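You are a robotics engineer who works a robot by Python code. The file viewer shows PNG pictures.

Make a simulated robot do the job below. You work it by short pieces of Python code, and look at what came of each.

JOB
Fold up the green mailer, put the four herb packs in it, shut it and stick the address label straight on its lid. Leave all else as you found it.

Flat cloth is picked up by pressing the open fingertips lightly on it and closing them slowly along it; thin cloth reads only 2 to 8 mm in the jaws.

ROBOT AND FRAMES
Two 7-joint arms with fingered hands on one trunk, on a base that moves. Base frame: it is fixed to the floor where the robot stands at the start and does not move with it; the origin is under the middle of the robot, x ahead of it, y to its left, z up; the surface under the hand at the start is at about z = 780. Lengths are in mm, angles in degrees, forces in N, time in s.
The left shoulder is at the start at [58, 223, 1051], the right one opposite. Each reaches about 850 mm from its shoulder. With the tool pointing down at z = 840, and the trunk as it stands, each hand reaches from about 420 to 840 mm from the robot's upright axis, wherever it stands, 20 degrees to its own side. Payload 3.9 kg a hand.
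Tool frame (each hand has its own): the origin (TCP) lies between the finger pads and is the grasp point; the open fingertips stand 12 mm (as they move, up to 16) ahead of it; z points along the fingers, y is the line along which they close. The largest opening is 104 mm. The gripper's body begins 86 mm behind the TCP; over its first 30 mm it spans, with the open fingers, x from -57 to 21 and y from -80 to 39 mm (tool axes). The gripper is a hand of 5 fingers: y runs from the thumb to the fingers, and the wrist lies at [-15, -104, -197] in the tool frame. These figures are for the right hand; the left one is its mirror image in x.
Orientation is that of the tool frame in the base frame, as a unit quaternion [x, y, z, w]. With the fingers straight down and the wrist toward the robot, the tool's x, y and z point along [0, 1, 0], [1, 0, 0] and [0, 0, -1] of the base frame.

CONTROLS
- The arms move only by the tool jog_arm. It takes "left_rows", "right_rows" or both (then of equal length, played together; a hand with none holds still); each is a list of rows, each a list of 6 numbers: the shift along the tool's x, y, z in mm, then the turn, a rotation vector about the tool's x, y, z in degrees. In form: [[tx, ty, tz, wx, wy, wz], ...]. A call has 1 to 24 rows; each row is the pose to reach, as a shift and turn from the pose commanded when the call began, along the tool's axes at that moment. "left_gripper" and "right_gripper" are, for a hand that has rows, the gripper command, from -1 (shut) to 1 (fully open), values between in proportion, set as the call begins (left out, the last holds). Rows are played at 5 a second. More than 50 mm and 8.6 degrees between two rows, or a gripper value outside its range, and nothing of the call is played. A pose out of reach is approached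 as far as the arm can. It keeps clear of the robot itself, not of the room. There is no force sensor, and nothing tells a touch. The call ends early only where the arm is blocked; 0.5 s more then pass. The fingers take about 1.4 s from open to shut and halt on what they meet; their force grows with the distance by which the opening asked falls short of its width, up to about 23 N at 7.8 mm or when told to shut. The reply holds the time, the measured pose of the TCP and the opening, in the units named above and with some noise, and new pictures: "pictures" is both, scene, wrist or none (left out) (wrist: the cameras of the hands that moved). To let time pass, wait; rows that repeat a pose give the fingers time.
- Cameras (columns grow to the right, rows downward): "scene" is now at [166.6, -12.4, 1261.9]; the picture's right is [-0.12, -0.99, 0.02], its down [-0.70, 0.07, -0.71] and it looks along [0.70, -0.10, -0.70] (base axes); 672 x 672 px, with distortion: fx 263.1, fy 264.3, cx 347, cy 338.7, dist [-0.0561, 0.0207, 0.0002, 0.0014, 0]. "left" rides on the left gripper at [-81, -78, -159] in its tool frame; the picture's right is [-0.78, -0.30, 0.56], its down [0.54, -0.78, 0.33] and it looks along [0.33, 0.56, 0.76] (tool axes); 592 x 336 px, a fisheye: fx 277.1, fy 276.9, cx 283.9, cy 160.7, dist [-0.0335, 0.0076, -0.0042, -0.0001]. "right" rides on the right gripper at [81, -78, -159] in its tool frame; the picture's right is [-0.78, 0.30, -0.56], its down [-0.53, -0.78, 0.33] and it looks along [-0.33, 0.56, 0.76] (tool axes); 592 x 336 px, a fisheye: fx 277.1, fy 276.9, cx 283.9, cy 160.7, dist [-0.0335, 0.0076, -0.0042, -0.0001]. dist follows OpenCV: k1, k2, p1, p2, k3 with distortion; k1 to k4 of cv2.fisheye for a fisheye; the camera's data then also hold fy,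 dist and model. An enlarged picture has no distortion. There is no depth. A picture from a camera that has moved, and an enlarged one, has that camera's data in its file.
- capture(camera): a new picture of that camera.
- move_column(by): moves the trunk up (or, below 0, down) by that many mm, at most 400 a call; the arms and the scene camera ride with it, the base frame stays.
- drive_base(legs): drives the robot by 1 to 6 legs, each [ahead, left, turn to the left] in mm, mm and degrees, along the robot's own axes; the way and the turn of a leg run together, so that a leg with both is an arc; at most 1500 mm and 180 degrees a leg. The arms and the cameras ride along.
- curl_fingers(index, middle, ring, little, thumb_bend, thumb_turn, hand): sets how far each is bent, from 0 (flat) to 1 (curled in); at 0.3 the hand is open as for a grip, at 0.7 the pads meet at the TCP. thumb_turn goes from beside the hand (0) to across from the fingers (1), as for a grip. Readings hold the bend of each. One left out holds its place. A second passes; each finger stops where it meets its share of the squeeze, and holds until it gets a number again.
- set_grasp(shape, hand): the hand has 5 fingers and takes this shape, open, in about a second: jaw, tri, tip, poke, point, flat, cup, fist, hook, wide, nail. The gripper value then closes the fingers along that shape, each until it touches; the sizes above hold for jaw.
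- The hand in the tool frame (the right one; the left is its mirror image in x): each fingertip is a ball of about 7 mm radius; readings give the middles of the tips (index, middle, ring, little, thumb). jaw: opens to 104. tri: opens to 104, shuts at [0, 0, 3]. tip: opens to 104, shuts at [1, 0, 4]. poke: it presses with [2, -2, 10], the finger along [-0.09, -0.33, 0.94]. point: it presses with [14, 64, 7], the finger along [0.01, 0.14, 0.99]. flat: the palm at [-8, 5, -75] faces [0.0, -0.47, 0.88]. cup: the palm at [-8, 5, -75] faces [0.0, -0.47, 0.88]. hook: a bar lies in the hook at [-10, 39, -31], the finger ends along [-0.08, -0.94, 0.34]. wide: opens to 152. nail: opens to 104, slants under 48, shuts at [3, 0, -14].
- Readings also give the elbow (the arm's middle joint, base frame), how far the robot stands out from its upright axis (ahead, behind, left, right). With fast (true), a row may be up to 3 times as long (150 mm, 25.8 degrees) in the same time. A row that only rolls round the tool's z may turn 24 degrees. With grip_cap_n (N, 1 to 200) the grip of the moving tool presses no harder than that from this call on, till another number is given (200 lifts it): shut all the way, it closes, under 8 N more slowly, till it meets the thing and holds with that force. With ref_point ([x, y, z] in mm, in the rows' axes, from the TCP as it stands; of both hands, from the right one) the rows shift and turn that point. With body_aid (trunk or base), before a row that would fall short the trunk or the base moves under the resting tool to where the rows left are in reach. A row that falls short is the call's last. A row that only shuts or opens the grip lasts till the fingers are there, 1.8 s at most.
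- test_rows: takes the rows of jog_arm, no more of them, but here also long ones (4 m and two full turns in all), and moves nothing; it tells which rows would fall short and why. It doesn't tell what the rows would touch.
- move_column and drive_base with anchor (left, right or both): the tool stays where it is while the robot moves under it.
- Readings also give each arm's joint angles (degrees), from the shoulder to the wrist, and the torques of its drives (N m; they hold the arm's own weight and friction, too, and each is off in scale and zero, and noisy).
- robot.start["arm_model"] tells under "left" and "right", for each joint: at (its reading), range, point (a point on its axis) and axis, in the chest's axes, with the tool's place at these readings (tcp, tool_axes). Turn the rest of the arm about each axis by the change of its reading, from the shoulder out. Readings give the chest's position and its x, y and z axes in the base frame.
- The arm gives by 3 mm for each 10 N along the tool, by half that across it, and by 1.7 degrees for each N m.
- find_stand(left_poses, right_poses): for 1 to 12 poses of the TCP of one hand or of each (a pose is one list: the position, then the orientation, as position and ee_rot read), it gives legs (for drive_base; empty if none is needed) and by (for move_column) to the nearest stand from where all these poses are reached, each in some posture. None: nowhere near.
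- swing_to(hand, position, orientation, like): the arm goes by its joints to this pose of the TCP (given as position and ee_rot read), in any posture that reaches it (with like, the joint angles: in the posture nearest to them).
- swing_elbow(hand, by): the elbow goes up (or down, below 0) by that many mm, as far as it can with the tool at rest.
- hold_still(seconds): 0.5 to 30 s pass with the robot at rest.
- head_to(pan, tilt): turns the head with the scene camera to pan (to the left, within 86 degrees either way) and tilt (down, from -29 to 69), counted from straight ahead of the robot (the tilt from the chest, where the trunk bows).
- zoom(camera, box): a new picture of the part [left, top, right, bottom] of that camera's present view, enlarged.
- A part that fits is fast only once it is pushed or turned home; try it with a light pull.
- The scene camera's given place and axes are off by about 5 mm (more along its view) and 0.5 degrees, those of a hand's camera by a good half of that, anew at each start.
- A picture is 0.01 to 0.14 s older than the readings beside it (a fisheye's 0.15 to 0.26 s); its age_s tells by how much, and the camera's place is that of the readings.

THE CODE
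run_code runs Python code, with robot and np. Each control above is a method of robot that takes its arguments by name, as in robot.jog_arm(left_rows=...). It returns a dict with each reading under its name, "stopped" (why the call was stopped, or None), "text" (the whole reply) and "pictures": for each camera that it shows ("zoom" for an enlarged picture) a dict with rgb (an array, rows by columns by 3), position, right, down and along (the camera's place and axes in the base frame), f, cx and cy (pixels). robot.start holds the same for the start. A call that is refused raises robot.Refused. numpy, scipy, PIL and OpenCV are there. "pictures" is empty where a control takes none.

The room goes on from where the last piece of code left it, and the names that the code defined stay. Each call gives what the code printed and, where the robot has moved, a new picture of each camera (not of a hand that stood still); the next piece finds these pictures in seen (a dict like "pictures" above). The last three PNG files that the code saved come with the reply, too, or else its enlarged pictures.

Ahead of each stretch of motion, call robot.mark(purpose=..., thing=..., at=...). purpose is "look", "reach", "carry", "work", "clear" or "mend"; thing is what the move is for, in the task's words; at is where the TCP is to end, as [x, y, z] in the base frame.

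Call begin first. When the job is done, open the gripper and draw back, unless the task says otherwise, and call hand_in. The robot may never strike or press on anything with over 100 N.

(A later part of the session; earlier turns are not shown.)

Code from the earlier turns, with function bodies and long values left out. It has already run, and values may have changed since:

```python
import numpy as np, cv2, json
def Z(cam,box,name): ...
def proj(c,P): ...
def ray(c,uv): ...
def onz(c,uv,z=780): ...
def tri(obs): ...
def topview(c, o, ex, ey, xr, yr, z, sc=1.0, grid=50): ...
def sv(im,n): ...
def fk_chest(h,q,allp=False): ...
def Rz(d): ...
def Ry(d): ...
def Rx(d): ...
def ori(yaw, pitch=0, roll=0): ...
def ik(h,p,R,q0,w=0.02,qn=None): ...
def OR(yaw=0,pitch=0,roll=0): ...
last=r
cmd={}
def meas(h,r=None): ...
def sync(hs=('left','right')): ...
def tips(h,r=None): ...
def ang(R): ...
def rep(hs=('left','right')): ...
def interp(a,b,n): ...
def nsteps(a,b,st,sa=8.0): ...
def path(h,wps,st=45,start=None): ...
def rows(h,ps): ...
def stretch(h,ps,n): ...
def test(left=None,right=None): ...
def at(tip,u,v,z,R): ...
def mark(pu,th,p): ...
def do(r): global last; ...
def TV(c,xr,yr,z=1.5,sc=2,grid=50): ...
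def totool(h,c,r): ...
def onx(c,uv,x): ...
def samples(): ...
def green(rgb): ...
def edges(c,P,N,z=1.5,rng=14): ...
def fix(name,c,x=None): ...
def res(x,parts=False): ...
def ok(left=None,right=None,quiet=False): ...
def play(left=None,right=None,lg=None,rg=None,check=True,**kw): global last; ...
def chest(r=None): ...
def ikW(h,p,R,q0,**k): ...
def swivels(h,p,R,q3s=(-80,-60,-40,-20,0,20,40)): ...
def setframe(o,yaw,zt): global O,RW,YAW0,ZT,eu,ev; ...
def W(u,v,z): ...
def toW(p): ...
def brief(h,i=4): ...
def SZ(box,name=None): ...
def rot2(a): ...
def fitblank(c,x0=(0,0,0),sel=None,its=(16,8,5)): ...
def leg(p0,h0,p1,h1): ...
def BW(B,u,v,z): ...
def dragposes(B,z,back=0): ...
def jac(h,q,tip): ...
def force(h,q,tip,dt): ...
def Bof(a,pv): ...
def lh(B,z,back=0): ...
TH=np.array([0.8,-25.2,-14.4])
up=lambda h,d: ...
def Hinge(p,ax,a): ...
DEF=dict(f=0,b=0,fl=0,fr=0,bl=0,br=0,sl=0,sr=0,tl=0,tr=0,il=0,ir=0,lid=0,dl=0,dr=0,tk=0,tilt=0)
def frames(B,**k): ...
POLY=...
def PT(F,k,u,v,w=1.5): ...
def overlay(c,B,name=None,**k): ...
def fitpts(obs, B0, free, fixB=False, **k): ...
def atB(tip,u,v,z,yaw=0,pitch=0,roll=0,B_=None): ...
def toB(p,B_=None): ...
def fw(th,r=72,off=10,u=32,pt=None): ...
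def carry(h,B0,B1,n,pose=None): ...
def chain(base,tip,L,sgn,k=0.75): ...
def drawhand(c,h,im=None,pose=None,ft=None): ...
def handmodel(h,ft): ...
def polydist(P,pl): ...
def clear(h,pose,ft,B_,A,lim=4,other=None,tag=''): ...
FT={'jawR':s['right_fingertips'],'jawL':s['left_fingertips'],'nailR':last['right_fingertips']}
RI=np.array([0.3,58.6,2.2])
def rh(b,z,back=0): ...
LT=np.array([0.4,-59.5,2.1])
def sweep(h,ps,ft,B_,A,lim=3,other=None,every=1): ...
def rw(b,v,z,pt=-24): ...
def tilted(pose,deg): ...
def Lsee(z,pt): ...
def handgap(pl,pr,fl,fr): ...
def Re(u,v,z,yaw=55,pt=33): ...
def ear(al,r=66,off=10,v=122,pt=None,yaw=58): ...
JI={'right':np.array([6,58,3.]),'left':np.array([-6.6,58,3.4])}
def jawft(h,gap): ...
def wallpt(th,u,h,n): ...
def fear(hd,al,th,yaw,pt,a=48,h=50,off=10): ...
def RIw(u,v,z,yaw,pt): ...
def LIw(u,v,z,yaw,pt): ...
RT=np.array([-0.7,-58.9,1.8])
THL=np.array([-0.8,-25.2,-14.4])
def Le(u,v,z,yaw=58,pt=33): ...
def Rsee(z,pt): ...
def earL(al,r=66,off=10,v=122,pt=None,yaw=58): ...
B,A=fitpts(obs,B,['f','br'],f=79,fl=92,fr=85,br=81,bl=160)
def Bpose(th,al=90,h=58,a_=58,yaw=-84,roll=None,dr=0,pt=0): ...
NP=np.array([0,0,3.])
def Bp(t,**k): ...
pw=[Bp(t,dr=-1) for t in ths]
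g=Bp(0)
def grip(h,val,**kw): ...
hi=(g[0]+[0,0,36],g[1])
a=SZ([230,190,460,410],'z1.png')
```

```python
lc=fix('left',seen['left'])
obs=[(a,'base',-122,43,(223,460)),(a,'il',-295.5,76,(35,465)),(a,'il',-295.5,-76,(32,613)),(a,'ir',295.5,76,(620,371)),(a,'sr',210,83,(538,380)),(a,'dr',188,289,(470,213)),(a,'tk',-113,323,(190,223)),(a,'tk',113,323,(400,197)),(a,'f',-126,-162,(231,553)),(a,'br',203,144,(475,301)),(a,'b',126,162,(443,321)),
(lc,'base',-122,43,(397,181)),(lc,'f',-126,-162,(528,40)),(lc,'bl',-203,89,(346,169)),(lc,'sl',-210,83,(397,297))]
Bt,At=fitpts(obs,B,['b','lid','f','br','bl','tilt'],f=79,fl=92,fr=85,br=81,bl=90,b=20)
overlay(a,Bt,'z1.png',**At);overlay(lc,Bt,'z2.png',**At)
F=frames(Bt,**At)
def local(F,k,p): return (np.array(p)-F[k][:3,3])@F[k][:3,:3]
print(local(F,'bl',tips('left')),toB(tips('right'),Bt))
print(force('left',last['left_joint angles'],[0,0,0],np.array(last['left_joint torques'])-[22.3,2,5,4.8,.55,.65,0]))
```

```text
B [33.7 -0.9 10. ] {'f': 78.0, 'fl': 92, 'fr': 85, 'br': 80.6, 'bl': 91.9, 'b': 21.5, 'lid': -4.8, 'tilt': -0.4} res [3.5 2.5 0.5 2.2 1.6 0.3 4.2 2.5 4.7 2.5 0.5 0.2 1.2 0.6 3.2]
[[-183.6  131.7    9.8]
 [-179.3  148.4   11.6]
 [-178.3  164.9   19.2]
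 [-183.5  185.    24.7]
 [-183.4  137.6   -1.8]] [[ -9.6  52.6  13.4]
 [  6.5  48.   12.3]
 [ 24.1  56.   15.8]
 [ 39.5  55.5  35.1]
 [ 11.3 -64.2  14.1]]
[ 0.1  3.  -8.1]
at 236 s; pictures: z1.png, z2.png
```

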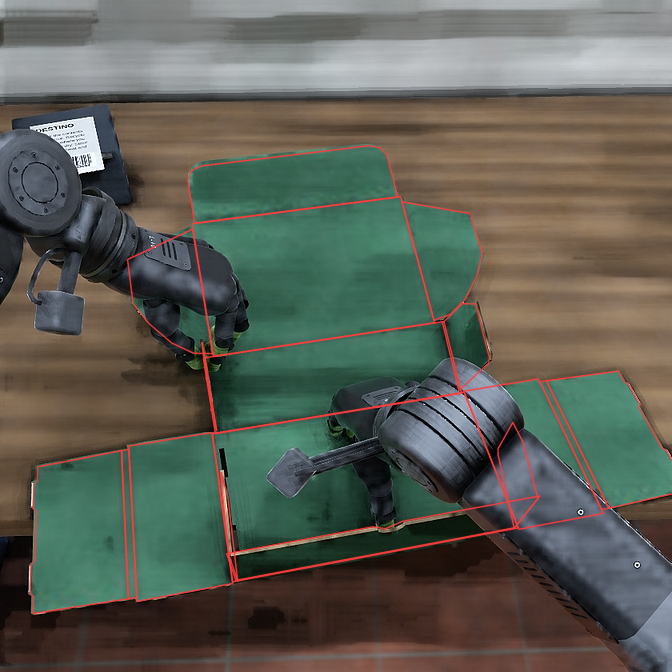

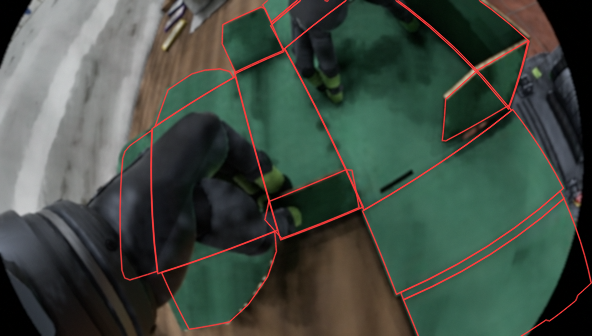

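```python
B=Bt.copy(); A=dict(At,tilt=0)
def Bp(t,**k): return Bpose(t,al=92,h=55.5,a_=57,yaw=-88,**k)
print(toW(Bp(21.5,roll=3.7)[0]),toW(meas('left')[0]))
sp=[(26,9,-1),(33,16,-1),(40,23,-1),(47,30,-1.5),(55,33,-2)]
pw=[Bp(t,roll=r_,dr=d) for t,r_,d in sp]
sp2=[(63,32,-2.5),(71,30,-3),(78,27,-3),(84,24,-3),(88,22,-3)]
pw2=[Bp(t,roll=r_,dr=d) for t,r_,d in sp2]
sweep('left',pw+pw2,last['left_fingertips'],B,[dict(A,bl=92,b=t) for t,_,_ in sp+sp2],lim=-3.5)
print(handgap(pw+pw2,None,last['left_fingertips'],FT['jawR']))
play(left=pw); rep()
a=SZ([230,170,480,410],'z1.png')
```

```text
[-108.    87.9   77.8] [-104.    90.1   76.7]
0 [-107.   82.   79.] indexT-bl:-5
1 [-105.   72.   81.] indexT-bl:-5
2 [-103.   62.   83.] indexT-bl:-5
3 [-102.   53.   82.] indexT-bl:-5
4 [-100.   42.   80.] indexT-bl:-5
5 [-98.  32.  77.] indexT-bl:-5
6 [-96.  22.  73.] indexT-bl:-5
7 [-95.  15.  68.] indexT-bl:-5
8 [-94.   8.  63.] indexT-bl:-5
9 [-93.   5.  60.] indexT-bl:-5
(60, 'middleP', 'indexP')
t 237.8 stopped None
left tcp [-101.3   43.1   80.7] ypr [-77.4   0.2  32.6] err [-1.5  1.1  0.5] gap 0.0 bend [0.7, 0.71, 0.65, 0.61, 0.69, 1.0]
   tips [[-95.6, 41.8, 74.2], [-98.3, 55.9, 84.2], [-92.3, 67.8, 95.7], [-88.1, 77.9, 114.3], [-108.1, 41.5, 78.4]]
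   q [36.0, 34.7, -39.6, 108.3, 44.9, -61.9, -40.8] elb [-386.  -277.1  169.6] tq [19.83, 2.05, 6.83, 7.34, 0.42, 1.59, -0.03]
right tcp [39.1 -5.1 14. ] ypr [17.   0.7 -0.3] err [-2.4  2.8  7. ] gap 97.0 bend [0.3, 0.31, 0.3, 0.32, 0.34, 0.97]
   tips [[16.3, 49.7, 11.3], [32.8, 53.5, 10.1], [49.0, 58.8, 13.8], [64.1, 61.0, 33.2], [56.9, -61.9, 12.4]]
   q [30.9, 13.1, -45.2, 102.5, 11.3, -79.7, 30.5] elb [ 297.  -295.4  114. ] tq [6.06, 0.7, 1.23, -1.25, 0.03, -0.73, 0.09]
at 238 s; pictures: scene, left, z1.png
```

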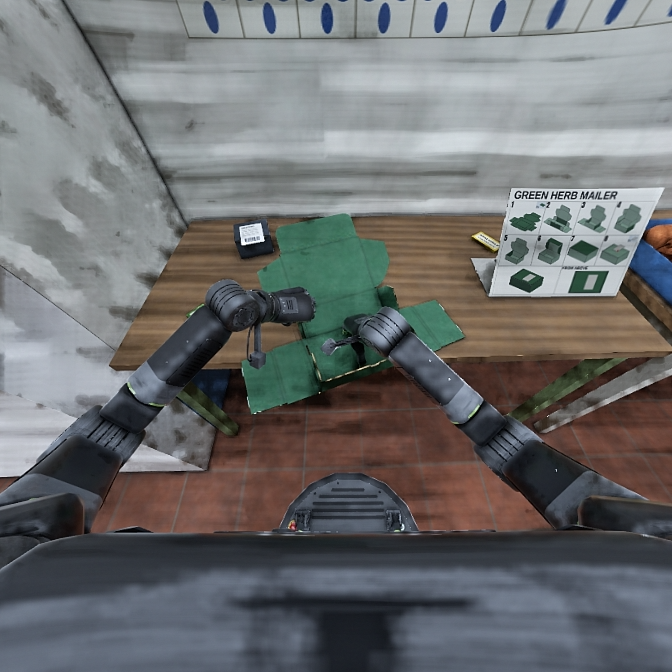

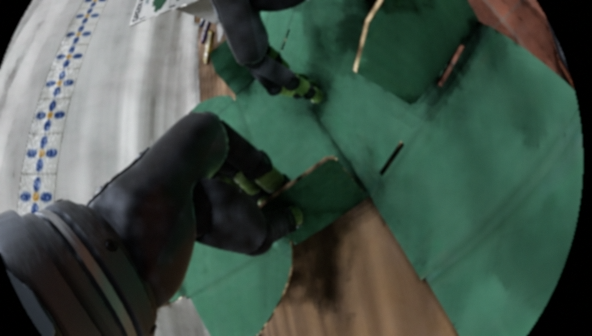

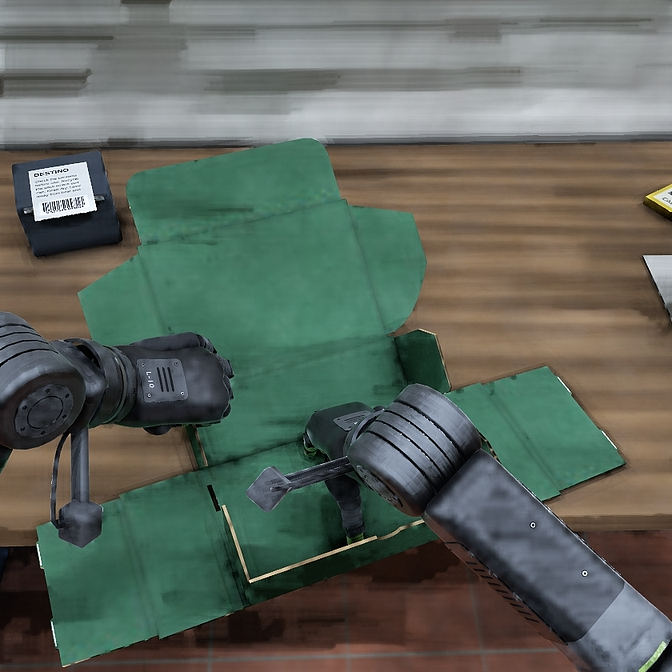

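```python
lc=fix('left',seen['left'])
obs=[(a,'base',-122,43,(214,497)),(a,'il',-295.5,76,(36,528)),(a,'il',-295.5,-76,(62,666)),(a,'ir',295.5,76,(547,366)),(a,'ir',295.5,-76,(625,463)),(a,'dr',188,289,(413,213)),(a,'dl',-188,289,(78,292)),(a,'tk',-113,323,(140,247)),(a,'tk',113,323,(345,199)),(a,'f',-126,-162,(251,582)),(a,'br',203,144,(418,329)),(a,'b',126,162,(394,336)),(a,'fl',-203,-144,(223,505)),
(lc,'base',-122,43,(393,158)),(lc,'bl',-203,89,(333,157)),(lc,'sl',-210,83,(425,280))]
Bt,At=fitpts(obs,B,['b','lid','f','br','bl','tilt','fl'],f=79,fl=92,fr=85,br=81,bl=90,b=35)
overlay(a,Bt,'z1.png',**At);overlay(lc,Bt,'z2.png',**At)
F=frames(Bt,**At)
print(local(F,'bl',tips('left')),toB(tips('right'),Bt))
print(force('left',last['left_joint angles'],[0,0,0],np.array(last['left_joint torques'])-[18,3.5,6,5.3,.1,.9,0]))
```

```text
B [44.8 -1.5 20. ] {'f': 76.3, 'fl': 90.9, 'fr': 85, 'br': 93.3, 'bl': 89.6, 'b': 37.0, 'lid': 2.3, 'tilt': -0.7} res [ 1.2  1.3  0.4  2.   0.4  0.8  2.5  2.6  2.4  2.4 10.4  0.1  1.6  1.9  1.1  4.9]
[[-181.   130.9   10.5]
 [-180.6  148.2   12.7]
 [-184.4  162.4   22.4]
 [-194.6  179.9   29.8]
 [-182.   136.5   -1.4]] [[ -9.3  57.8  11.3]
 [  7.5  55.7  10.1]
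 [ 24.5  55.2  13.8]
 [ 39.5  52.1  33.2]
 [ -9.2 -60.9  12.4]]
[-1.6  1.2 -4.6]
at 238 s; pictures: z1.png, z2.png
```

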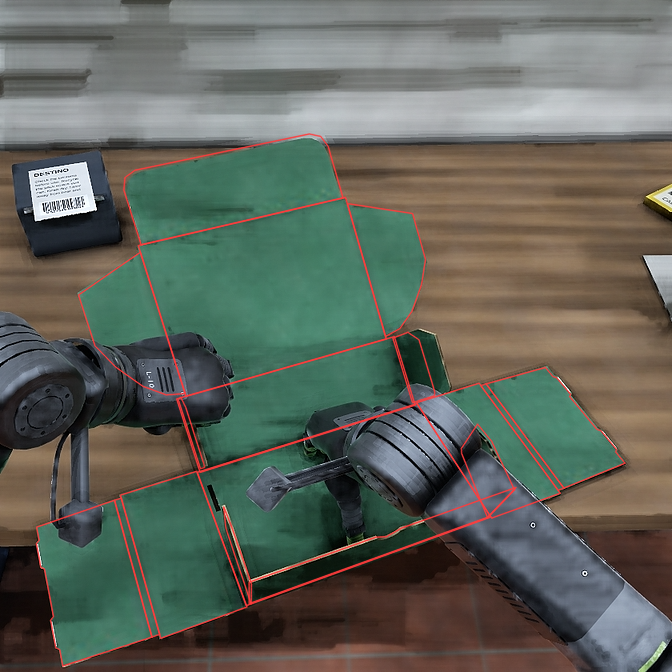

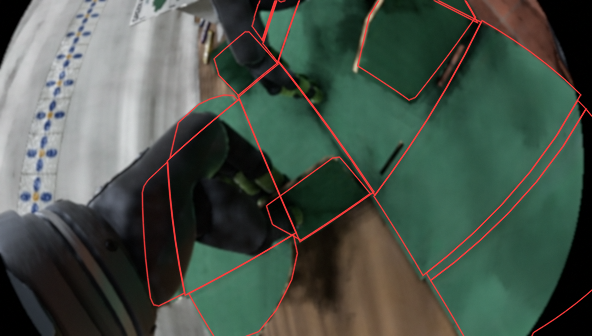

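```python
B=Bt.copy(); A=dict(At,tilt=0,br=81,lid=0)
def Bp(t,yaw=-92,**k): return Bpose(t,al=90,h=55,a_=55.5,yaw=yaw,**k)
print(toW(Bp(37,roll=32.6,yaw=-97)[0]),toW(meas('left')[0]))
sp=[(37,33,-3,-96),(37,35,-6,-95),(42,40,-6,-94),(48,44,-6,-93),(54,45,-6,-92),(60,44,-6,-91)]
pw=[Bp(t,roll=r_,dr=d,yaw=y) for t,r_,d,y in sp]
sweep('left',pw,last['left_fingertips'],B,[dict(A,bl=90,b=x[0]) for x in sp],lim=-5.5)
print(handgap(pw,None,last['left_fingertips'],FT['jawR']))
play(left=pw); rep()
a=SZ([230,170,480,420],'z1.png')
```

```text
[-104.7   40.4   81.5] [-101.3   43.1   80.7]
(46, 'palm', 'cam')
t 240.4 stopped None
left tcp [-94.4  14.   79.5] ypr [-70.4   0.8  44.5] err [-0.2  1.8  6. ] gap 0.0 bend [0.7, 0.71, 0.65, 0.61, 0.69, 1.0]
   tips [[-89.0, 14.6, 72.7], [-92.6, 26.1, 85.5], [-87.3, 36.1, 98.9], [-83.1, 42.8, 119.0], [-101.2, 12.1, 77.2]]
   q [25.2, 33.0, -40.4, 119.6, 18.3, -60.4, -30.2] elb [-379.7 -321.9  138.1] tq [11.53, 1.94, 3.14, 5.61, 0.4, 0.53, 0.2]
right tcp [39.7 -5.5 13.2] ypr [17.   0.5 -0.1] err [-1.8  2.4  6.2] gap 98.2 bend [0.3, 0.27, 0.3, 0.32, 0.34, 0.97]
   tips [[16.9, 49.3, 10.3], [31.9, 58.8, 11.3], [49.6, 58.4, 12.8], [64.7, 60.7, 32.1], [57.5, -62.3, 11.8]]
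   q [30.9, 13.0, -45.2, 102.2, 11.4, -79.7, 30.4] elb [ 297.  -295.4  114. ] tq [7.38, -0.03, 1.76, -0.35, 0.15, -0.54, -0.03]
at 240 s; pictures: scene, left, z1.png
```

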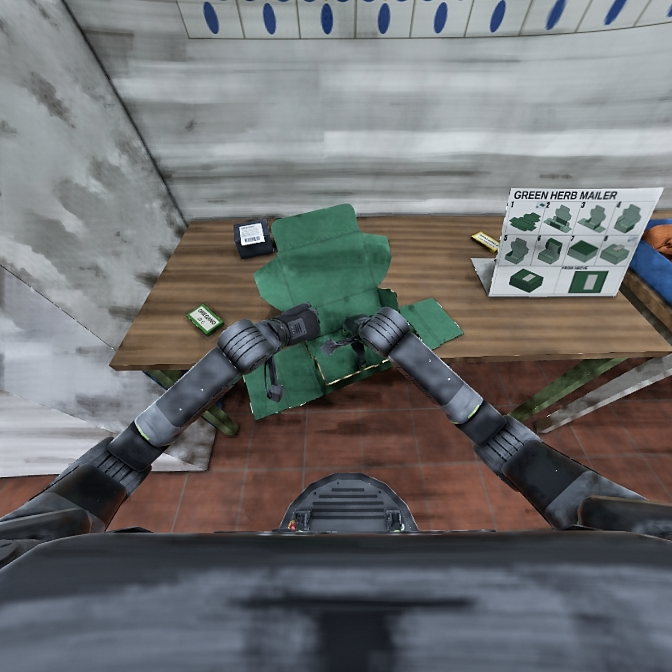

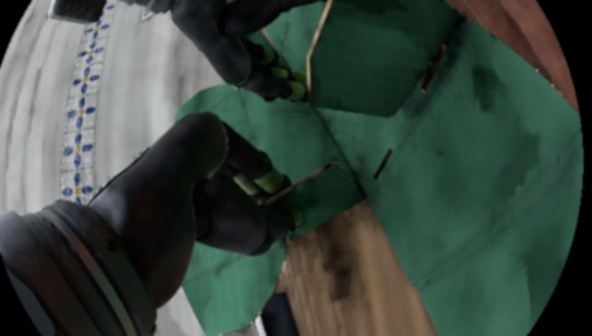

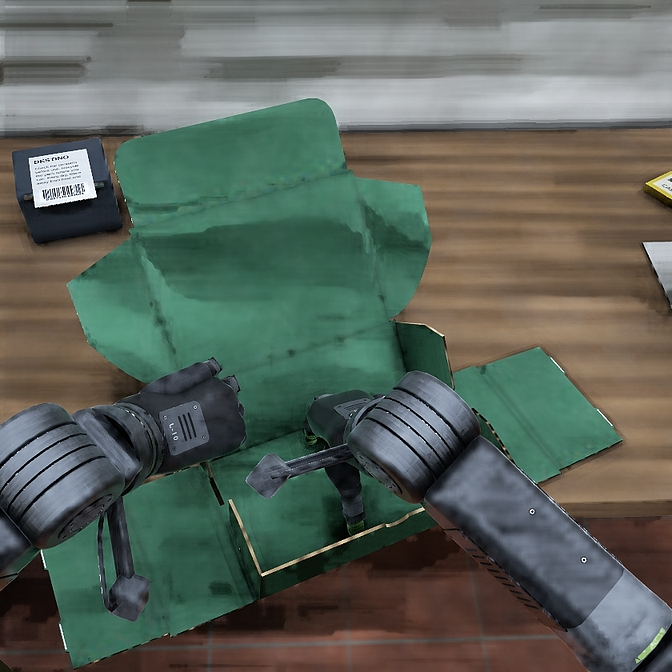

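```python
lc=fix('left',seen['left'])
obs=[(a,'base',-122,43,(216,490)),(a,'il',-295.5,-76,(72,668)),(a,'ir',295.5,76,(539,346)),(a,'ir',295.5,-76,(623,440)),(a,'sr',210,83,(466,367)),(a,'dr',188,289,(419,186)),(a,'dl',-188,289,(67,286)),(a,'tk',-113,323,(131,236)),(a,'tk',113,323,(347,168)),(a,'f',-126,-162,(263,575)),(a,'b',126,162,(395,322)),(a,'fl',-203,-144,(231,499)),
(lc,'base',-122,43,(384,163)),(lc,'bl',-203,89,(335,158)),(lc,'sl',-210,83,(420,285))]
Bt,At=fitpts(obs,B,['b','lid','f','bl','fl'],f=79,fl=92,fr=85,br=81,bl=90,b=50)
overlay(a,Bt,'z1.png',**At)
F=frames(Bt,**At)
print(local(F,'bl',tips('left')),toB(tips('right'),Bt),toB(toW(meas('left')[0]),Bt))
```

```text
B [47.  -4.9 23. ] {'f': 78.2, 'fl': 92.9, 'fr': 85, 'br': 81, 'bl': 89.8, 'b': 53.8, 'lid': -4.2} res [2.8 2.8 1.4 1.5 7.1 0.6 1.  7.7 2.4 4.3 1.4 1.6 1.4 0.2 9.3]
[[-176.4  132.8   10.1]
 [-174.3  150.2   11.2]
 [-176.4  165.3   20.1]
 [-184.6  184.1   26.5]
 [-177.1  137.8   -2.1]] [[ -6.6  61.7  10.3]
 [ 10.9  64.5  11.3]
 [ 27.1  57.3  12.8]
 [ 41.9  53.5  32.1]
 [-12.7 -56.9  11.8]] [[-122.9   72.6   79.5]]
at 240 s; pictures: z1.png
```

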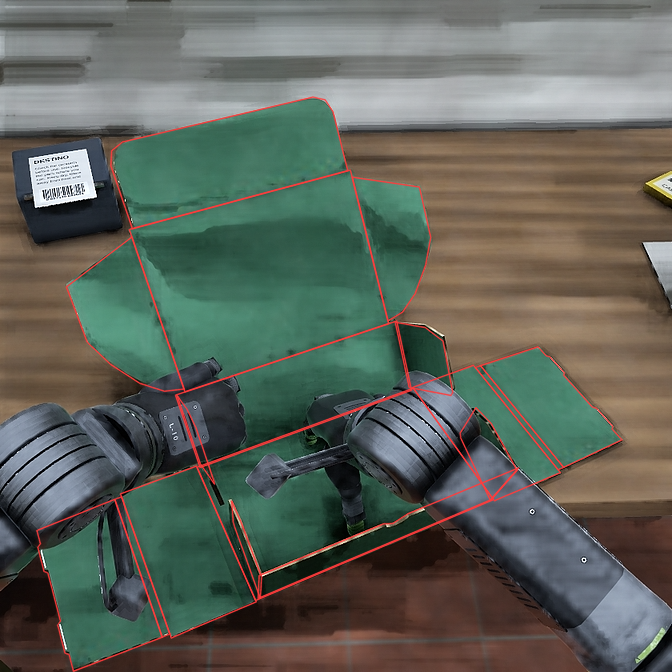

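```python
B=Bt.copy(); A=dict(At,lid=0)
def Bp(t,yaw=-92,**k): return Bpose(t,al=92,h=56,a_=51.5,yaw=yaw,**k)
print(toB(toW(Bp(54,roll=44.5,yaw=-93)[0])))
sp=[(60,43,-5,-92),(67,39,-4.5,-91),(74,35,-4,-90),(80,31,-3.5,-90),(85,27,-3,-90),(88,24,-3,-90)]
pw=[Bp(t,roll=r_,dr=d,yaw=y) for t,r_,d,y in sp]
sweep('left',pw,last['left_fingertips'],B,[dict(A,bl=92,b=x[0]) for x in sp],lim=-5.5)
clear('left',pw[-1],last['left_fingertips'],B,dict(A,b=88,bl=92),lim=8);clear('right',meas('right'),last['right_fingertips'],B,dict(A,b=88),lim=8)
print(handgap(pw,None,last['left_fingertips'],FT['jawR']))
play(left=pw); rep()
a=SZ([220,150,490,430],'z1.png')
```

```text
[[-124.3   70.7   79.2]]
 indexT-bl:-3 thumbT-bl:-3 middleT-bl:-2 indexD-bl:2 middleD-bl:3 thumbD-bl:4 ringT-bl:7 littleT-lid:8 indexM-bl:8
 indexT-base:0 thumbT-base:0 middleT-base:1 ringT-base:3 indexT-table:3 middleT-table:4 ringT-table:6 middleM-b:6 middleD-b:6
(31, 'palm', 'cam')
t 242.1 stopped None
left tcp [-78.2 -22.9  68.2] ypr [-66.5   0.5  25.1] err [1.9 0.5 8.3] gap 0.0 bend [0.7, 0.71, 0.65, 0.61, 0.69, 1.0]
   tips [[-71.9, -23.9, 62.2], [-77.8, -9.4, 70.2], [-74.7, 4.7, 80.3], [-73.5, 17.5, 97.6], [-85.9, -24.1, 66.4]]
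   q [27.3, 29.4, -37.0, 119.1, 32.1, -73.6, -23.4] elb [-362.7 -305.8  134. ] tq [8.99, 2.6, 2.17, 3.07, 0.76, 0.0, 0.23]
right tcp [39.6 -5.3 14.2] ypr [16.9  0.6 -0.4] err [-2.   2.5  7.2] gap 97.9 bend [0.3, 0.31, 0.3, 0.32, 0.35, 0.97]
   tips [[16.9, 49.4, 11.4], [33.4, 53.1, 11.5], [49.5, 58.5, 14.0], [64.6, 60.7, 33.4], [56.6, -61.2, 11.5]]
   q [31.0, 13.0, -45.2, 102.3, 11.3, -79.7, 30.5] elb [ 297.  -295.4  114. ] tq [5.93, 0.39, 0.81, -0.29, 0.4, -0.76, 0.01]
at 243 s; pictures: scene, left, z1.png
```

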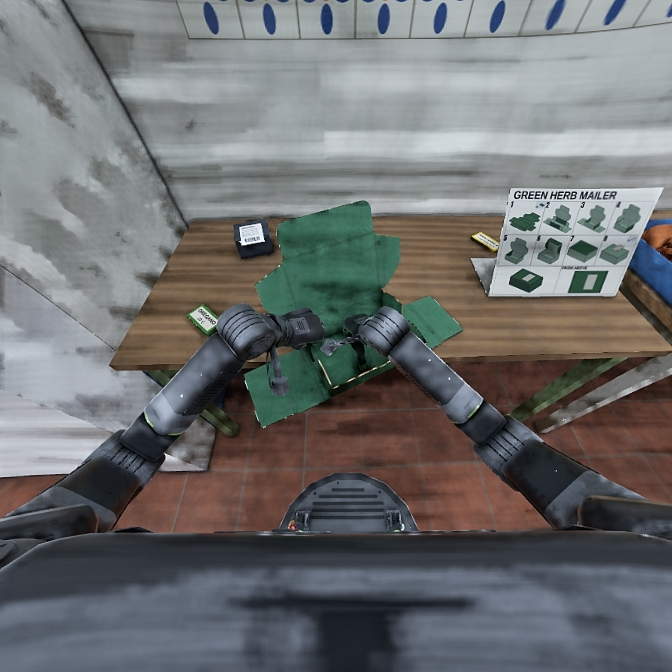

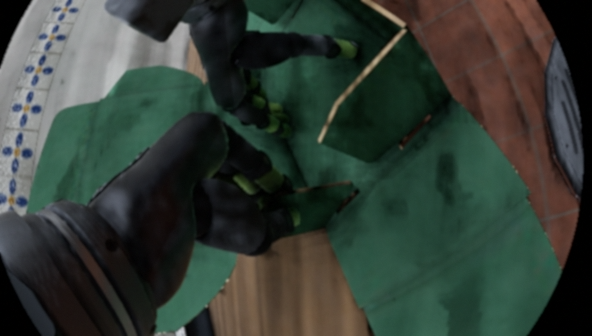

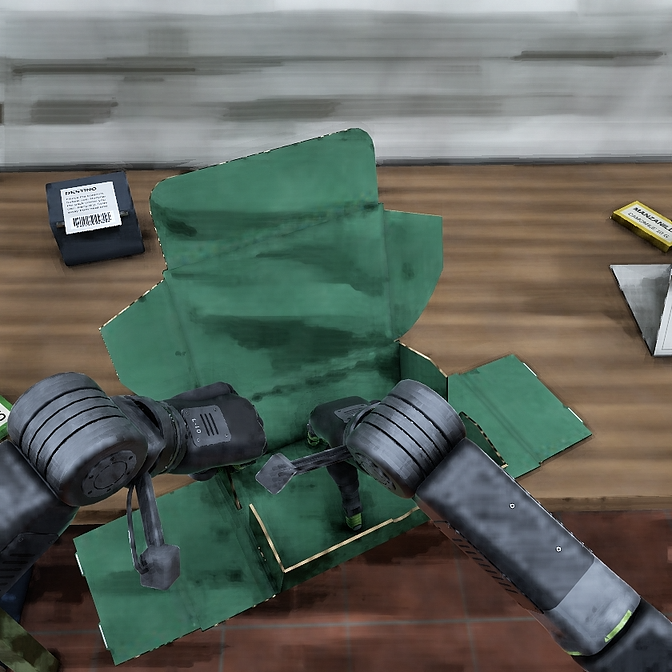

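```python
lc=fix('left',seen['left'])
obs=[(a,'il',-295.5,-76,(115,664)),(a,'il',-295.5,76,(72,538)),(a,'ir',295.5,76,(513,354)),(a,'ir',295.5,-76,(592,435)),(a,'sr',210,83,(449,379)),(a,'dr',188,289,(443,216)),(a,'dl',-188,289,(99,328)),(a,'tk',-113,323,(168,268)),(a,'tk',113,323,(379,204)),(a,'f',-126,-162,(283,571)),(a,'b',126,162,(400,343)),(a,'fl',-203,-144,(250,505)),
(lc,'bl',-203,89,(354,183)),(lc,'b',-126,83,(328,230))]
Bt,At=fitpts(obs,B,['b','lid','f','bl','fl'],f=79,fl=92,fr=85,br=81,bl=90,b=70)
overlay(a,Bt,'z1.png',**At);overlay(lc,Bt,'z2.png',**At)
F=frames(Bt,**At)
print(local(F,'bl',tips('left')),toB(tips('right'),Bt),toB(toW(meas('left')[0]),Bt))
print(force('left',last['left_joint angles'],[0,0,0],np.array(last['left_joint torques'])-[15.5,3.8,5.7,5.6,.1,1.0,0]))
```

```text
B [53.1 -8.7 25.8] {'f': 77.1, 'fl': 91.5, 'fr': 85, 'br': 81, 'bl': 86.3, 'b': 75.1, 'lid': -4.8} res [1.3 0.4 0.1 0.6 7.9 1.9 1.8 1.7 0.5 1.5 1.3 0.1 0.4 3.5]
[[-180.5  129.6   11.8]
 [-167.5  141.4   12. ]
 [-158.6  154.1   20.3]
 [-152.   173.6   26.6]
 [-176.7  135.3   -1.1]] [[ -7.4  68.1  11.4]
 [  9.1  64.2  11.5]
 [ 25.9  62.1  14. ]
 [ 40.5  57.5  33.4]
 [-19.7 -48.8  11.5]] [[-124.4   44.2   68.2]]
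[-2.7 -0.3 11.7]
at 243 s; pictures: z1.png, z2.png
```

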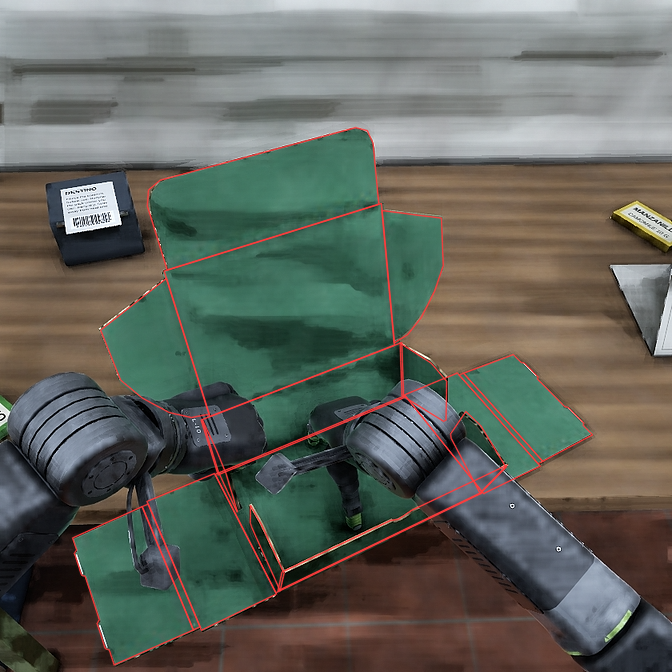

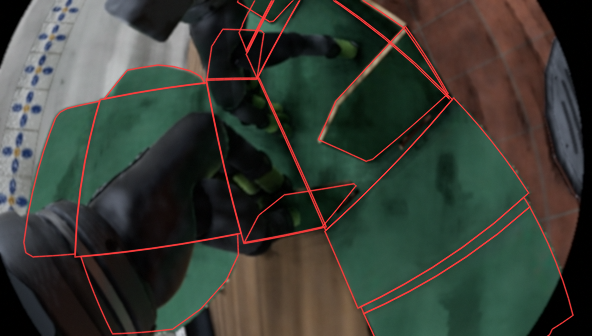

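```python
B=Bt.copy(); A=dict(At,lid=-4)
RM=np.array([-2.5,58.4,3.4])
piv=np.array(BW(B,40,52,0)[:2]); pb=np.array([40,52.])
rp=at(RM,*piv,8.0,OR(13,-3))
play(right=path('right',[(cmd['right'][0]+[0,0,6],cmd['right'][1]),(rp[0]+[0,0,1.5],rp[1],20),rp])); rep(['right'])
def Bq(b,t,roll,dr,al=90,yaw=-91,h=54,a_=52):
    global B
    B0=B;B=b;p=Bpose(t,al=al,h=h,a_=a_,yaw=yaw,roll=roll,dr=dr);B=B0;return p
print(toW(Bq(B,75,25,0,88)[0]),toW(meas('left')[0]))
sp=[(25.3,78,28,-7),(24,82,31,-6),(22,85,33,-5),(19.5,87,34,-5),(16.5,88,34,-4.5),(13.5,88,33,-4.5)]
pw=[Bq(Bof(a_,piv),t,r_,d) for a_,t,r_,d in sp]
print([toW(p[0]).round().tolist() for p in pw])
mark('mend','green mailer',Bq(Bof(0,piv),88,30,-4)[0])
play(left=pw); rep()
a=SZ([220,150,490,430],'z1.png')
```

```text
t 245.8 stopped None
right tcp [73.8  1.6 17.4] ypr [13.4 -2.2  0.1] err [-3.4  3.3  2.9] gap 98.0 bend [0.3, 0.29, 0.3, 0.32, 0.35, 0.97]
   tips [[54.6, 57.5, 11.7], [69.7, 63.4, 11.1], [87.8, 64.6, 14.1], [102.9, 66.8, 33.5], [88.2, -55.2, 18.7]]
   q [31.4, 15.4, -41.7, 102.4, 14.3, -82.5, 30.3] elb [ 309.3 -295.1  119.2] tq [8.73, 1.24, 2.52, 1.88, -0.43, -0.43, 0.08]
[-81.1 -24.6  69.8] [-77.9 -22.8  68.1]
[[-80.0, -23.0, 62.0], [-80.0, -24.0, 60.0], [-81.0, -22.0, 59.0], [-84.0, -17.0, 57.0], [-87.0, -10.0, 57.0], [-90.0, -2.0, 57.0]]
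t 247.6 stopped None
left tcp [-85.2  -4.2  73.9] ypr [-76.9   1.2  33.6] err [ 5.1 -2.  17.2] gap 0.0 bend [0.67, 0.71, 0.65, 0.61, 0.69, 1.0]
   tips [[-77.8, -4.6, 66.4], [-82.3, 8.5, 77.7], [-76.3, 20.2, 89.5], [-72.4, 29.9, 108.3], [-89.8, -4.8, 73.5]]
   q [28.9, 35.4, -39.5, 117.4, 37.7, -62.1, -35.7] elb [-391.6 -306.8  153.8] tq [3.44, 7.8, 0.82, -2.24, -0.19, -1.45, 0.0]
right tcp [75.2 -1.1 17.8] ypr [13.  -2.1 -0.2] err [-2.   0.6  3.3] gap 98.0 bend [0.3, 0.3, 0.3, 0.32, 0.35, 0.97]
   tips [[56.3, 54.9, 12.2], [73.5, 59.2, 11.5], [89.5, 61.9, 14.8], [104.5, 63.9, 34.2], [89.2, -58.0, 18.9]]
   q [31.4, 15.4, -41.7, 102.3, 14.1, -82.5, 30.4] elb [ 309.3 -295.1  119.2] tq [8.03, 0.41, 2.13, 2.66, 0.07, -0.55, 0.08]
at 248 s; pictures: scene, right, left, z1.png
```

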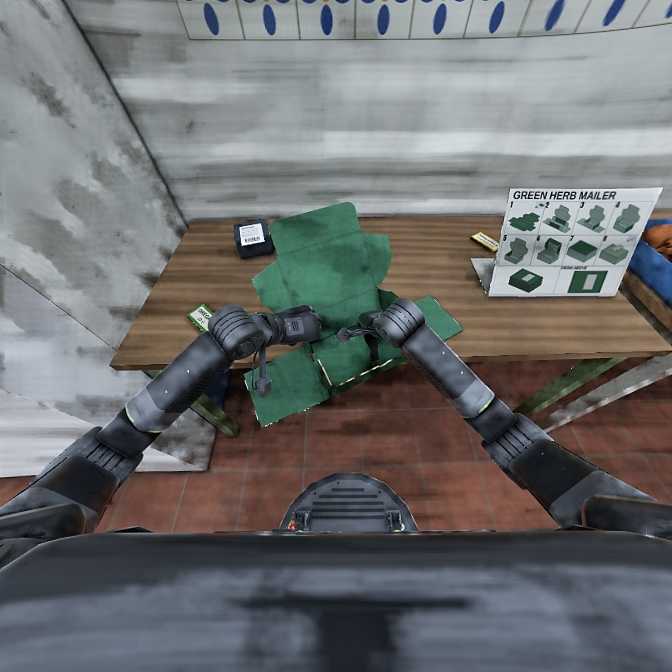

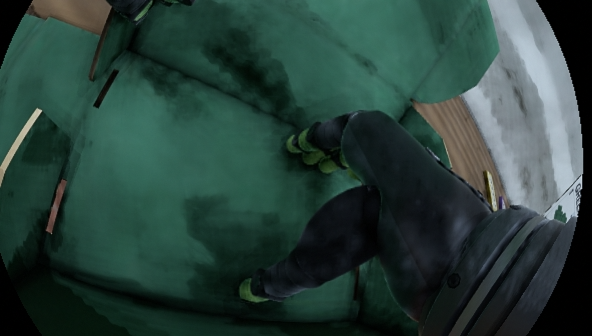

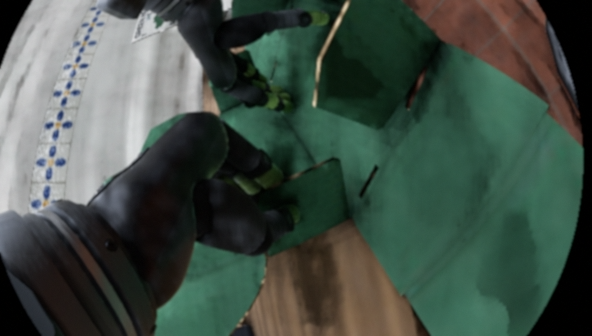

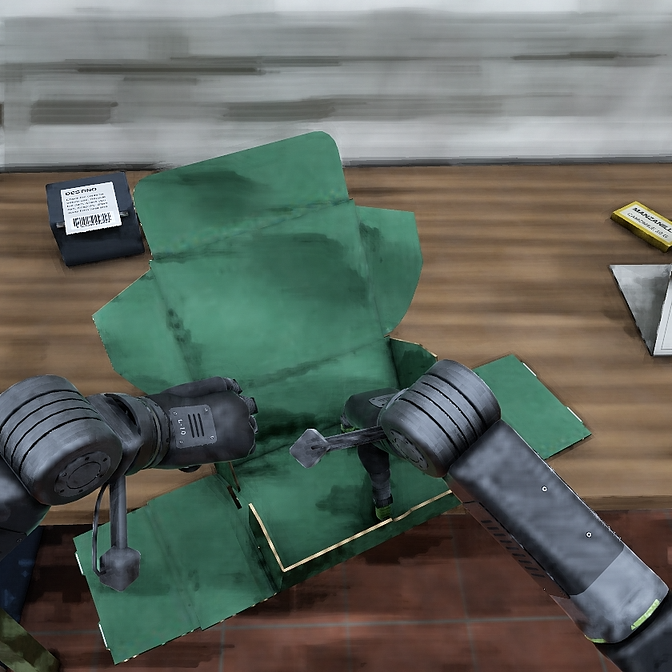

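```python
import inspect
rep()
c=robot.capture(camera='scene')['pictures']['scene']; sv(c['rgb'],'a.png')
z=SZ([170,200,520,550],'b.png')
overlay(z,B,'c.png',**dict(A,b=63))
print(POLY)
```

```text
t 247.6 stopped None
left tcp [-85.2  -4.2  73.9] ypr [-76.9   1.2  33.6] err [ 5.1 -2.  17.2] gap 0.0 bend [0.67, 0.71, 0.65, 0.61, 0.69, 1.0]
   tips [[-77.8, -4.6, 66.4], [-82.3, 8.5, 77.7], [-76.3, 20.2, 89.5], [-72.4, 29.9, 108.3], [-89.8, -4.8, 73.5]]
   q [28.9, 35.4, -39.5, 117.4, 37.7, -62.1, -35.7] elb [-391.6 -306.8  153.8] tq [3.44, 7.8, 0.82, -2.24, -0.19, -1.45, 0.0]
right tcp [75.2 -1.1 17.8] ypr [13.  -2.1 -0.2] err [-2.   0.6  3.3] gap 98.0 bend [0.3, 0.3, 0.3, 0.32, 0.35, 0.97]
   tips [[56.3, 54.9, 12.2], [73.5, 59.2, 11.5], [89.5, 61.9, 14.8], [104.5, 63.9, 34.2], [89.2, -58.0, 18.9]]
   q [31.4, 15.4, -41.7, 102.3, 14.1, -82.5, 30.4] elb [ 309.3 -295.1  119.2] tq [8.03, 0.41, 2.13, 2.66, 0.07, -0.55, 0.08]
{'base': [(-129, -81.5), (129, -81.5), (129, 81.5), (-129, 81.5)], 'f': [(-126, -81.5), (126, -81.5), (126, -162.5), (12, -162.5), (0, -151), (-12, -162.5), (-126, -162.5)], 'b': [(-126, 81.5), (126, 81.5), (126, 162), (-126, 162)], 'lid': [(-116, 162), (116, 162), (116, 323), (-116, 323)], 'tk': [(-113, 323), (113, 323), (113, 380), (108, 392), (96, 397), (-96, 397), (-108, 392), (-113, 380), (-113, 323)], 'fl': [(-126, -85), (-199, -85), (-203, -89), (-203, -144), (-178, -157), (-126, -161)], 'bl': [(-126, 85), (-199, 85), (-203, 89), (-203, 144), (-178, 157), (-126, 161)], 'sl': [(-129, -83), (-210, -83), (-210, 83), (-129, 83)], 'tl': [(-210, -79), (-217, -79), (-217, 79), (-210, 79)], 'il': [(-217, -79), (-295.5, -76), (-295.5, -60), (-298.5, -57), (-298.5, -29), (-295.5, -26), (-295.5, 26), (-298.5, 29), (-298.5, 57), (-295.5, 60), (-295.5, 76), (-217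, 79)], 'dl': [(-116, 165), (-135, 169), (-155, 184), (-175, 210), (-188, 236), (-188, 289), (-116, 316)], 'fr': [(126, -85), (199, -85), (203, -89), (203, -144), (178, -157), (126, -161)], 'br': [(126, 85), (199, 85), (203, 89), (203, 144), (178, 157), (126, 161)], 'sr': [(129, -83), (210, -83), (210, 83), (129, 83)], 'tr': [(210, -79), (217, -79), (217, 79), (210, 79)], 'ir': [(217, -79), (295.5, -76), (295.5, -60), (298.5, -57), (298.5, -29), (295.5, -26), (295.5, 26), (298.5, 29), (298.5, 57), (295.5, 60), (295.5, 76), (217, 79)], 'dr': [(116, 165), (135, 169), (155, 184), (175, 210), (188, 236), (188, 289), (116, 316)]}
at 248 s; pictures: a.png, b.png, c.png
```

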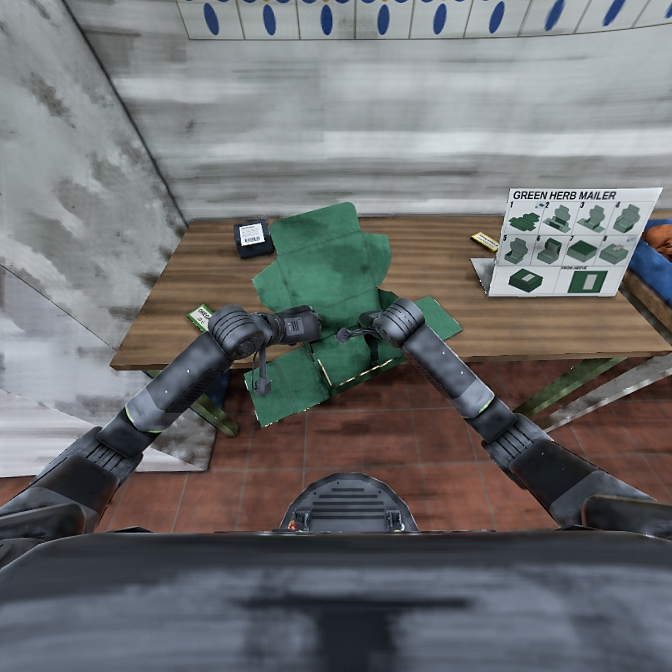

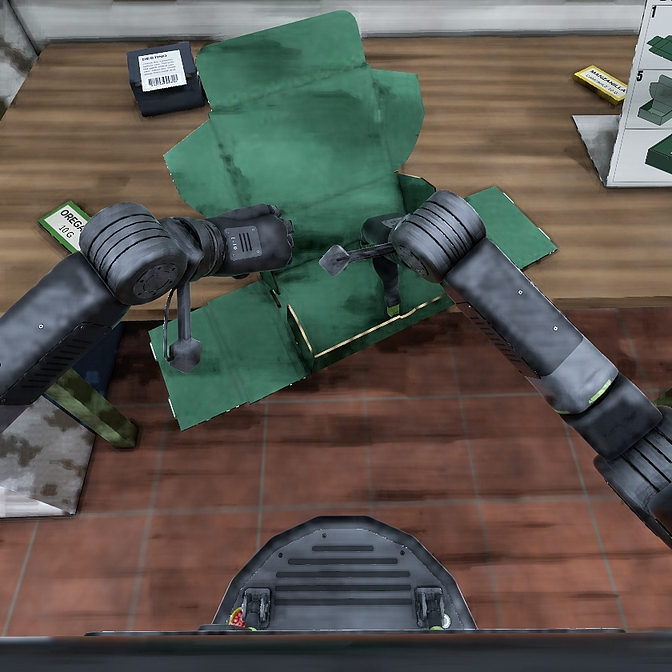

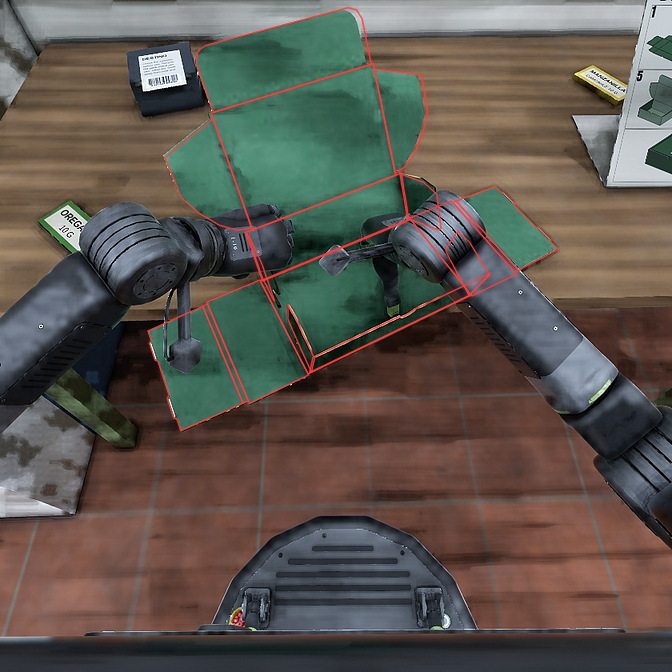

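```python
import time
print(NP,DEF,TH,THL,JI,RT,LT,RI,RM)
pl,Rl=meas('left')
pin=toW(pl+Rl@np.array(NP)); print('pinch',pin,toB(pin))
print('cmd',toW(cmd['left'][0]),ang(cmd['left'][1]),toW(cmd['right'][0]),ang(cmd['right'][1]))
print(toB(tips('left')),toB(tips('right')))
for t in (63,75,85,91.5):
    p=Bq(B,t,33,0,al=86);print(t,toW(p[0]),ang(p[1]))
cl=robot.capture(camera='left')['pictures']['left'];cr=robot.capture(camera='right')['pictures']['right']
a=overlay(fix('left',cl),B,None,**dict(A,b=63));b=overlay(fix('right',cr),B,None,**dict(A,b=63))
sv(np.vstack([cl['rgb'],cr['rgb']]),'a.png');sv(np.vstack([a,b]),'b.png')
```

```text
[0. 0. 3.] {'f': 0, 'b': 0, 'fl': 0, 'fr': 0, 'bl': 0, 'br': 0, 'sl': 0, 'sr': 0, 'tl': 0, 'tr': 0, 'il': 0, 'ir': 0, 'lid': 0, 'dl': 0, 'dr': 0, 'tk': 0, 'tilt': 0} [  0.8 -25.2 -14.4] [ -0.8 -25.2 -14.4] {'right': array([ 6., 58.,  3.]), 'left': array([-6.6, 58. ,  3.4])} [ -0.7 -58.9   1.8] [  0.4 -59.5   2.1] [ 0.3 58.6  2.2] [-2.5 58.4  3.4]
pinch [-85.5  -2.6  71.4] [[-122.2   65.8   71.4]]
cmd [-90.3  -2.1  56.7] [-77.5  -0.   33. ] [77.2 -1.7 14.5] [13. -3.  0.]
[[-116.2   60.5   66.4]
 [-114.5   74.3   77.7]
 [-104.    82.3   89.5]
 [ -96.2   89.3  108.3]
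 [-127.    65.6   73.5]] [[ 30.5  55.9  12.2]
 [ 47.8  52.3  11.5]
 [ 63.4  47.8  14.8]
 [ 77.9  43.1  34.2]
 [ 11.  -60.1  18.9]]
63 [-88.9 -12.6  75.7] [-65.2  -0.   33. ]
75 [-82.7 -25.6  69.6] [-65.2  -0.   33. ]
85 [-77.9 -35.4  62.3] [-65.2  -0.   33. ]
91.5 [-75.2 -41.1  56.6] [-65.2  -0.   33. ]
at 248 s; pictures: a.png, b.png
```

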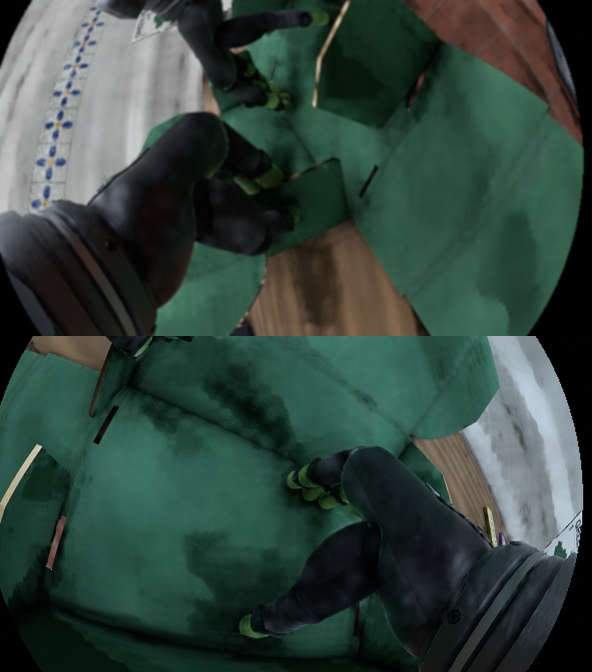

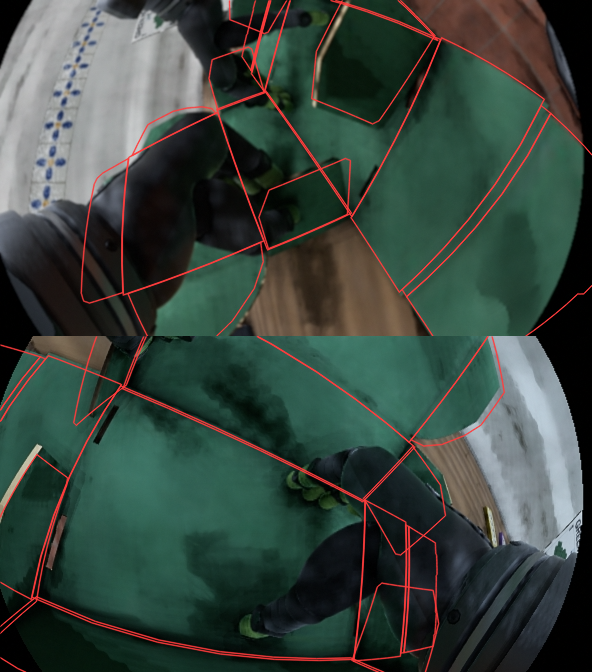

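```python
def Lp(b,pol,dz,yaw,roll=34,u=-124,r=71.6,dv=0):
    t=np.radians(pol); return at(NP,*BW(b,u,81.5-r*np.sin(t)+dv,1.5+r*np.cos(t)+dz),OR(yaw,0,roll))
ps=path('left',[Lp(B,19,-10,-76,u=-123)+(8,),Lp(B,26,-8,-75,34.5,u=-123.5)+(8,),Lp(B,33,-7,-74,35)+(8,),Lp(B,41,-7,-73,36)+(8,)])
ftL=np.array(last['left_fingertips'])
print(len(ps),[toW(p[0]).round() for p in ps])
sweep('left',[Lp(B,41,0,-73,36)],ftL,B,dict(A,b=91,bl=92),lim=6)
print(handgap(ps,None,ftL,np.array(last['right_fingertips'])),ok(left=ps))
mark('work','mailer back wall',ps[-1][0])
play(left=ps)
rep()
pl,Rl=meas('left');pin=toW(pl+Rl@np.array(NP)); print('pinch',pin,toB(pin))
z=SZ([170,150,520,500]); overlay(z,B,'b.png',**dict(A,b=90,bl=92))
```

```text
8 [array([-86.,  -7.,  59.]), array([-83., -11.,  62.]), array([-81., -15.,  61.]), array([-79., -19.,  60.]), array([-78., -22.,  59.]), array([-77., -26.,  57.]), array([-75., -30.,  54.]), array([-73., -33.,  51.])]
0 [-73. -33.  58.] thumbT-bl:-5 indexT-bl:-2 middleT-bl:-1 thumbD-bl:2 indexD-bl:2 middleD-bl:5
(49, 'palm', 'cam') True
t 249.6 stopped None
left tcp [-73.9 -32.7  60.8] ypr [-72.6   0.8  36.8] err [-0.9  0.4  9.8] gap 0.0 bend [0.67, 0.71, 0.65, 0.61, 0.69, 1.0]
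   tips [[-66.7, -32.2, 53.2], [-71.4, -20.7, 64.8], [-66.7, -8.5, 77.6], [-63.0, 0.5, 96.8], [-78.4, -33.7, 60.4]]
   q [22.6, 32.5, -41.5, 123.1, 22.1, -64.3, -28.1] elb [-377.5 -332.   129.9] tq [7.39, 2.65, 1.77, 3.71, 0.52, 0.07, 0.33]
right tcp [75.4  2.1 18.4] ypr [12.9 -1.9 -0.2] err [-1.8  3.8  3.9] gap 97.8 bend [0.3, 0.31, 0.3, 0.32, 0.35, 0.97]
   tips [[56.6, 58.2, 13.0], [73.6, 60.9, 13.0], [89.8, 65.1, 15.5], [104.9, 67.0, 34.9], [88.5, -54.8, 18.7]]
   q [31.4, 15.4, -41.7, 102.4, 14.0, -82.7, 30.5] elb [ 311.  -298.6  116.7] tq [8.03, -0.06, 1.71, 2.28, 0.17, -0.24, 0.03]
pinch [-74.4 -31.   58.4] [[-124.6   35.3   58.4]]
at 250 s; pictures: scene, left, b.png
```

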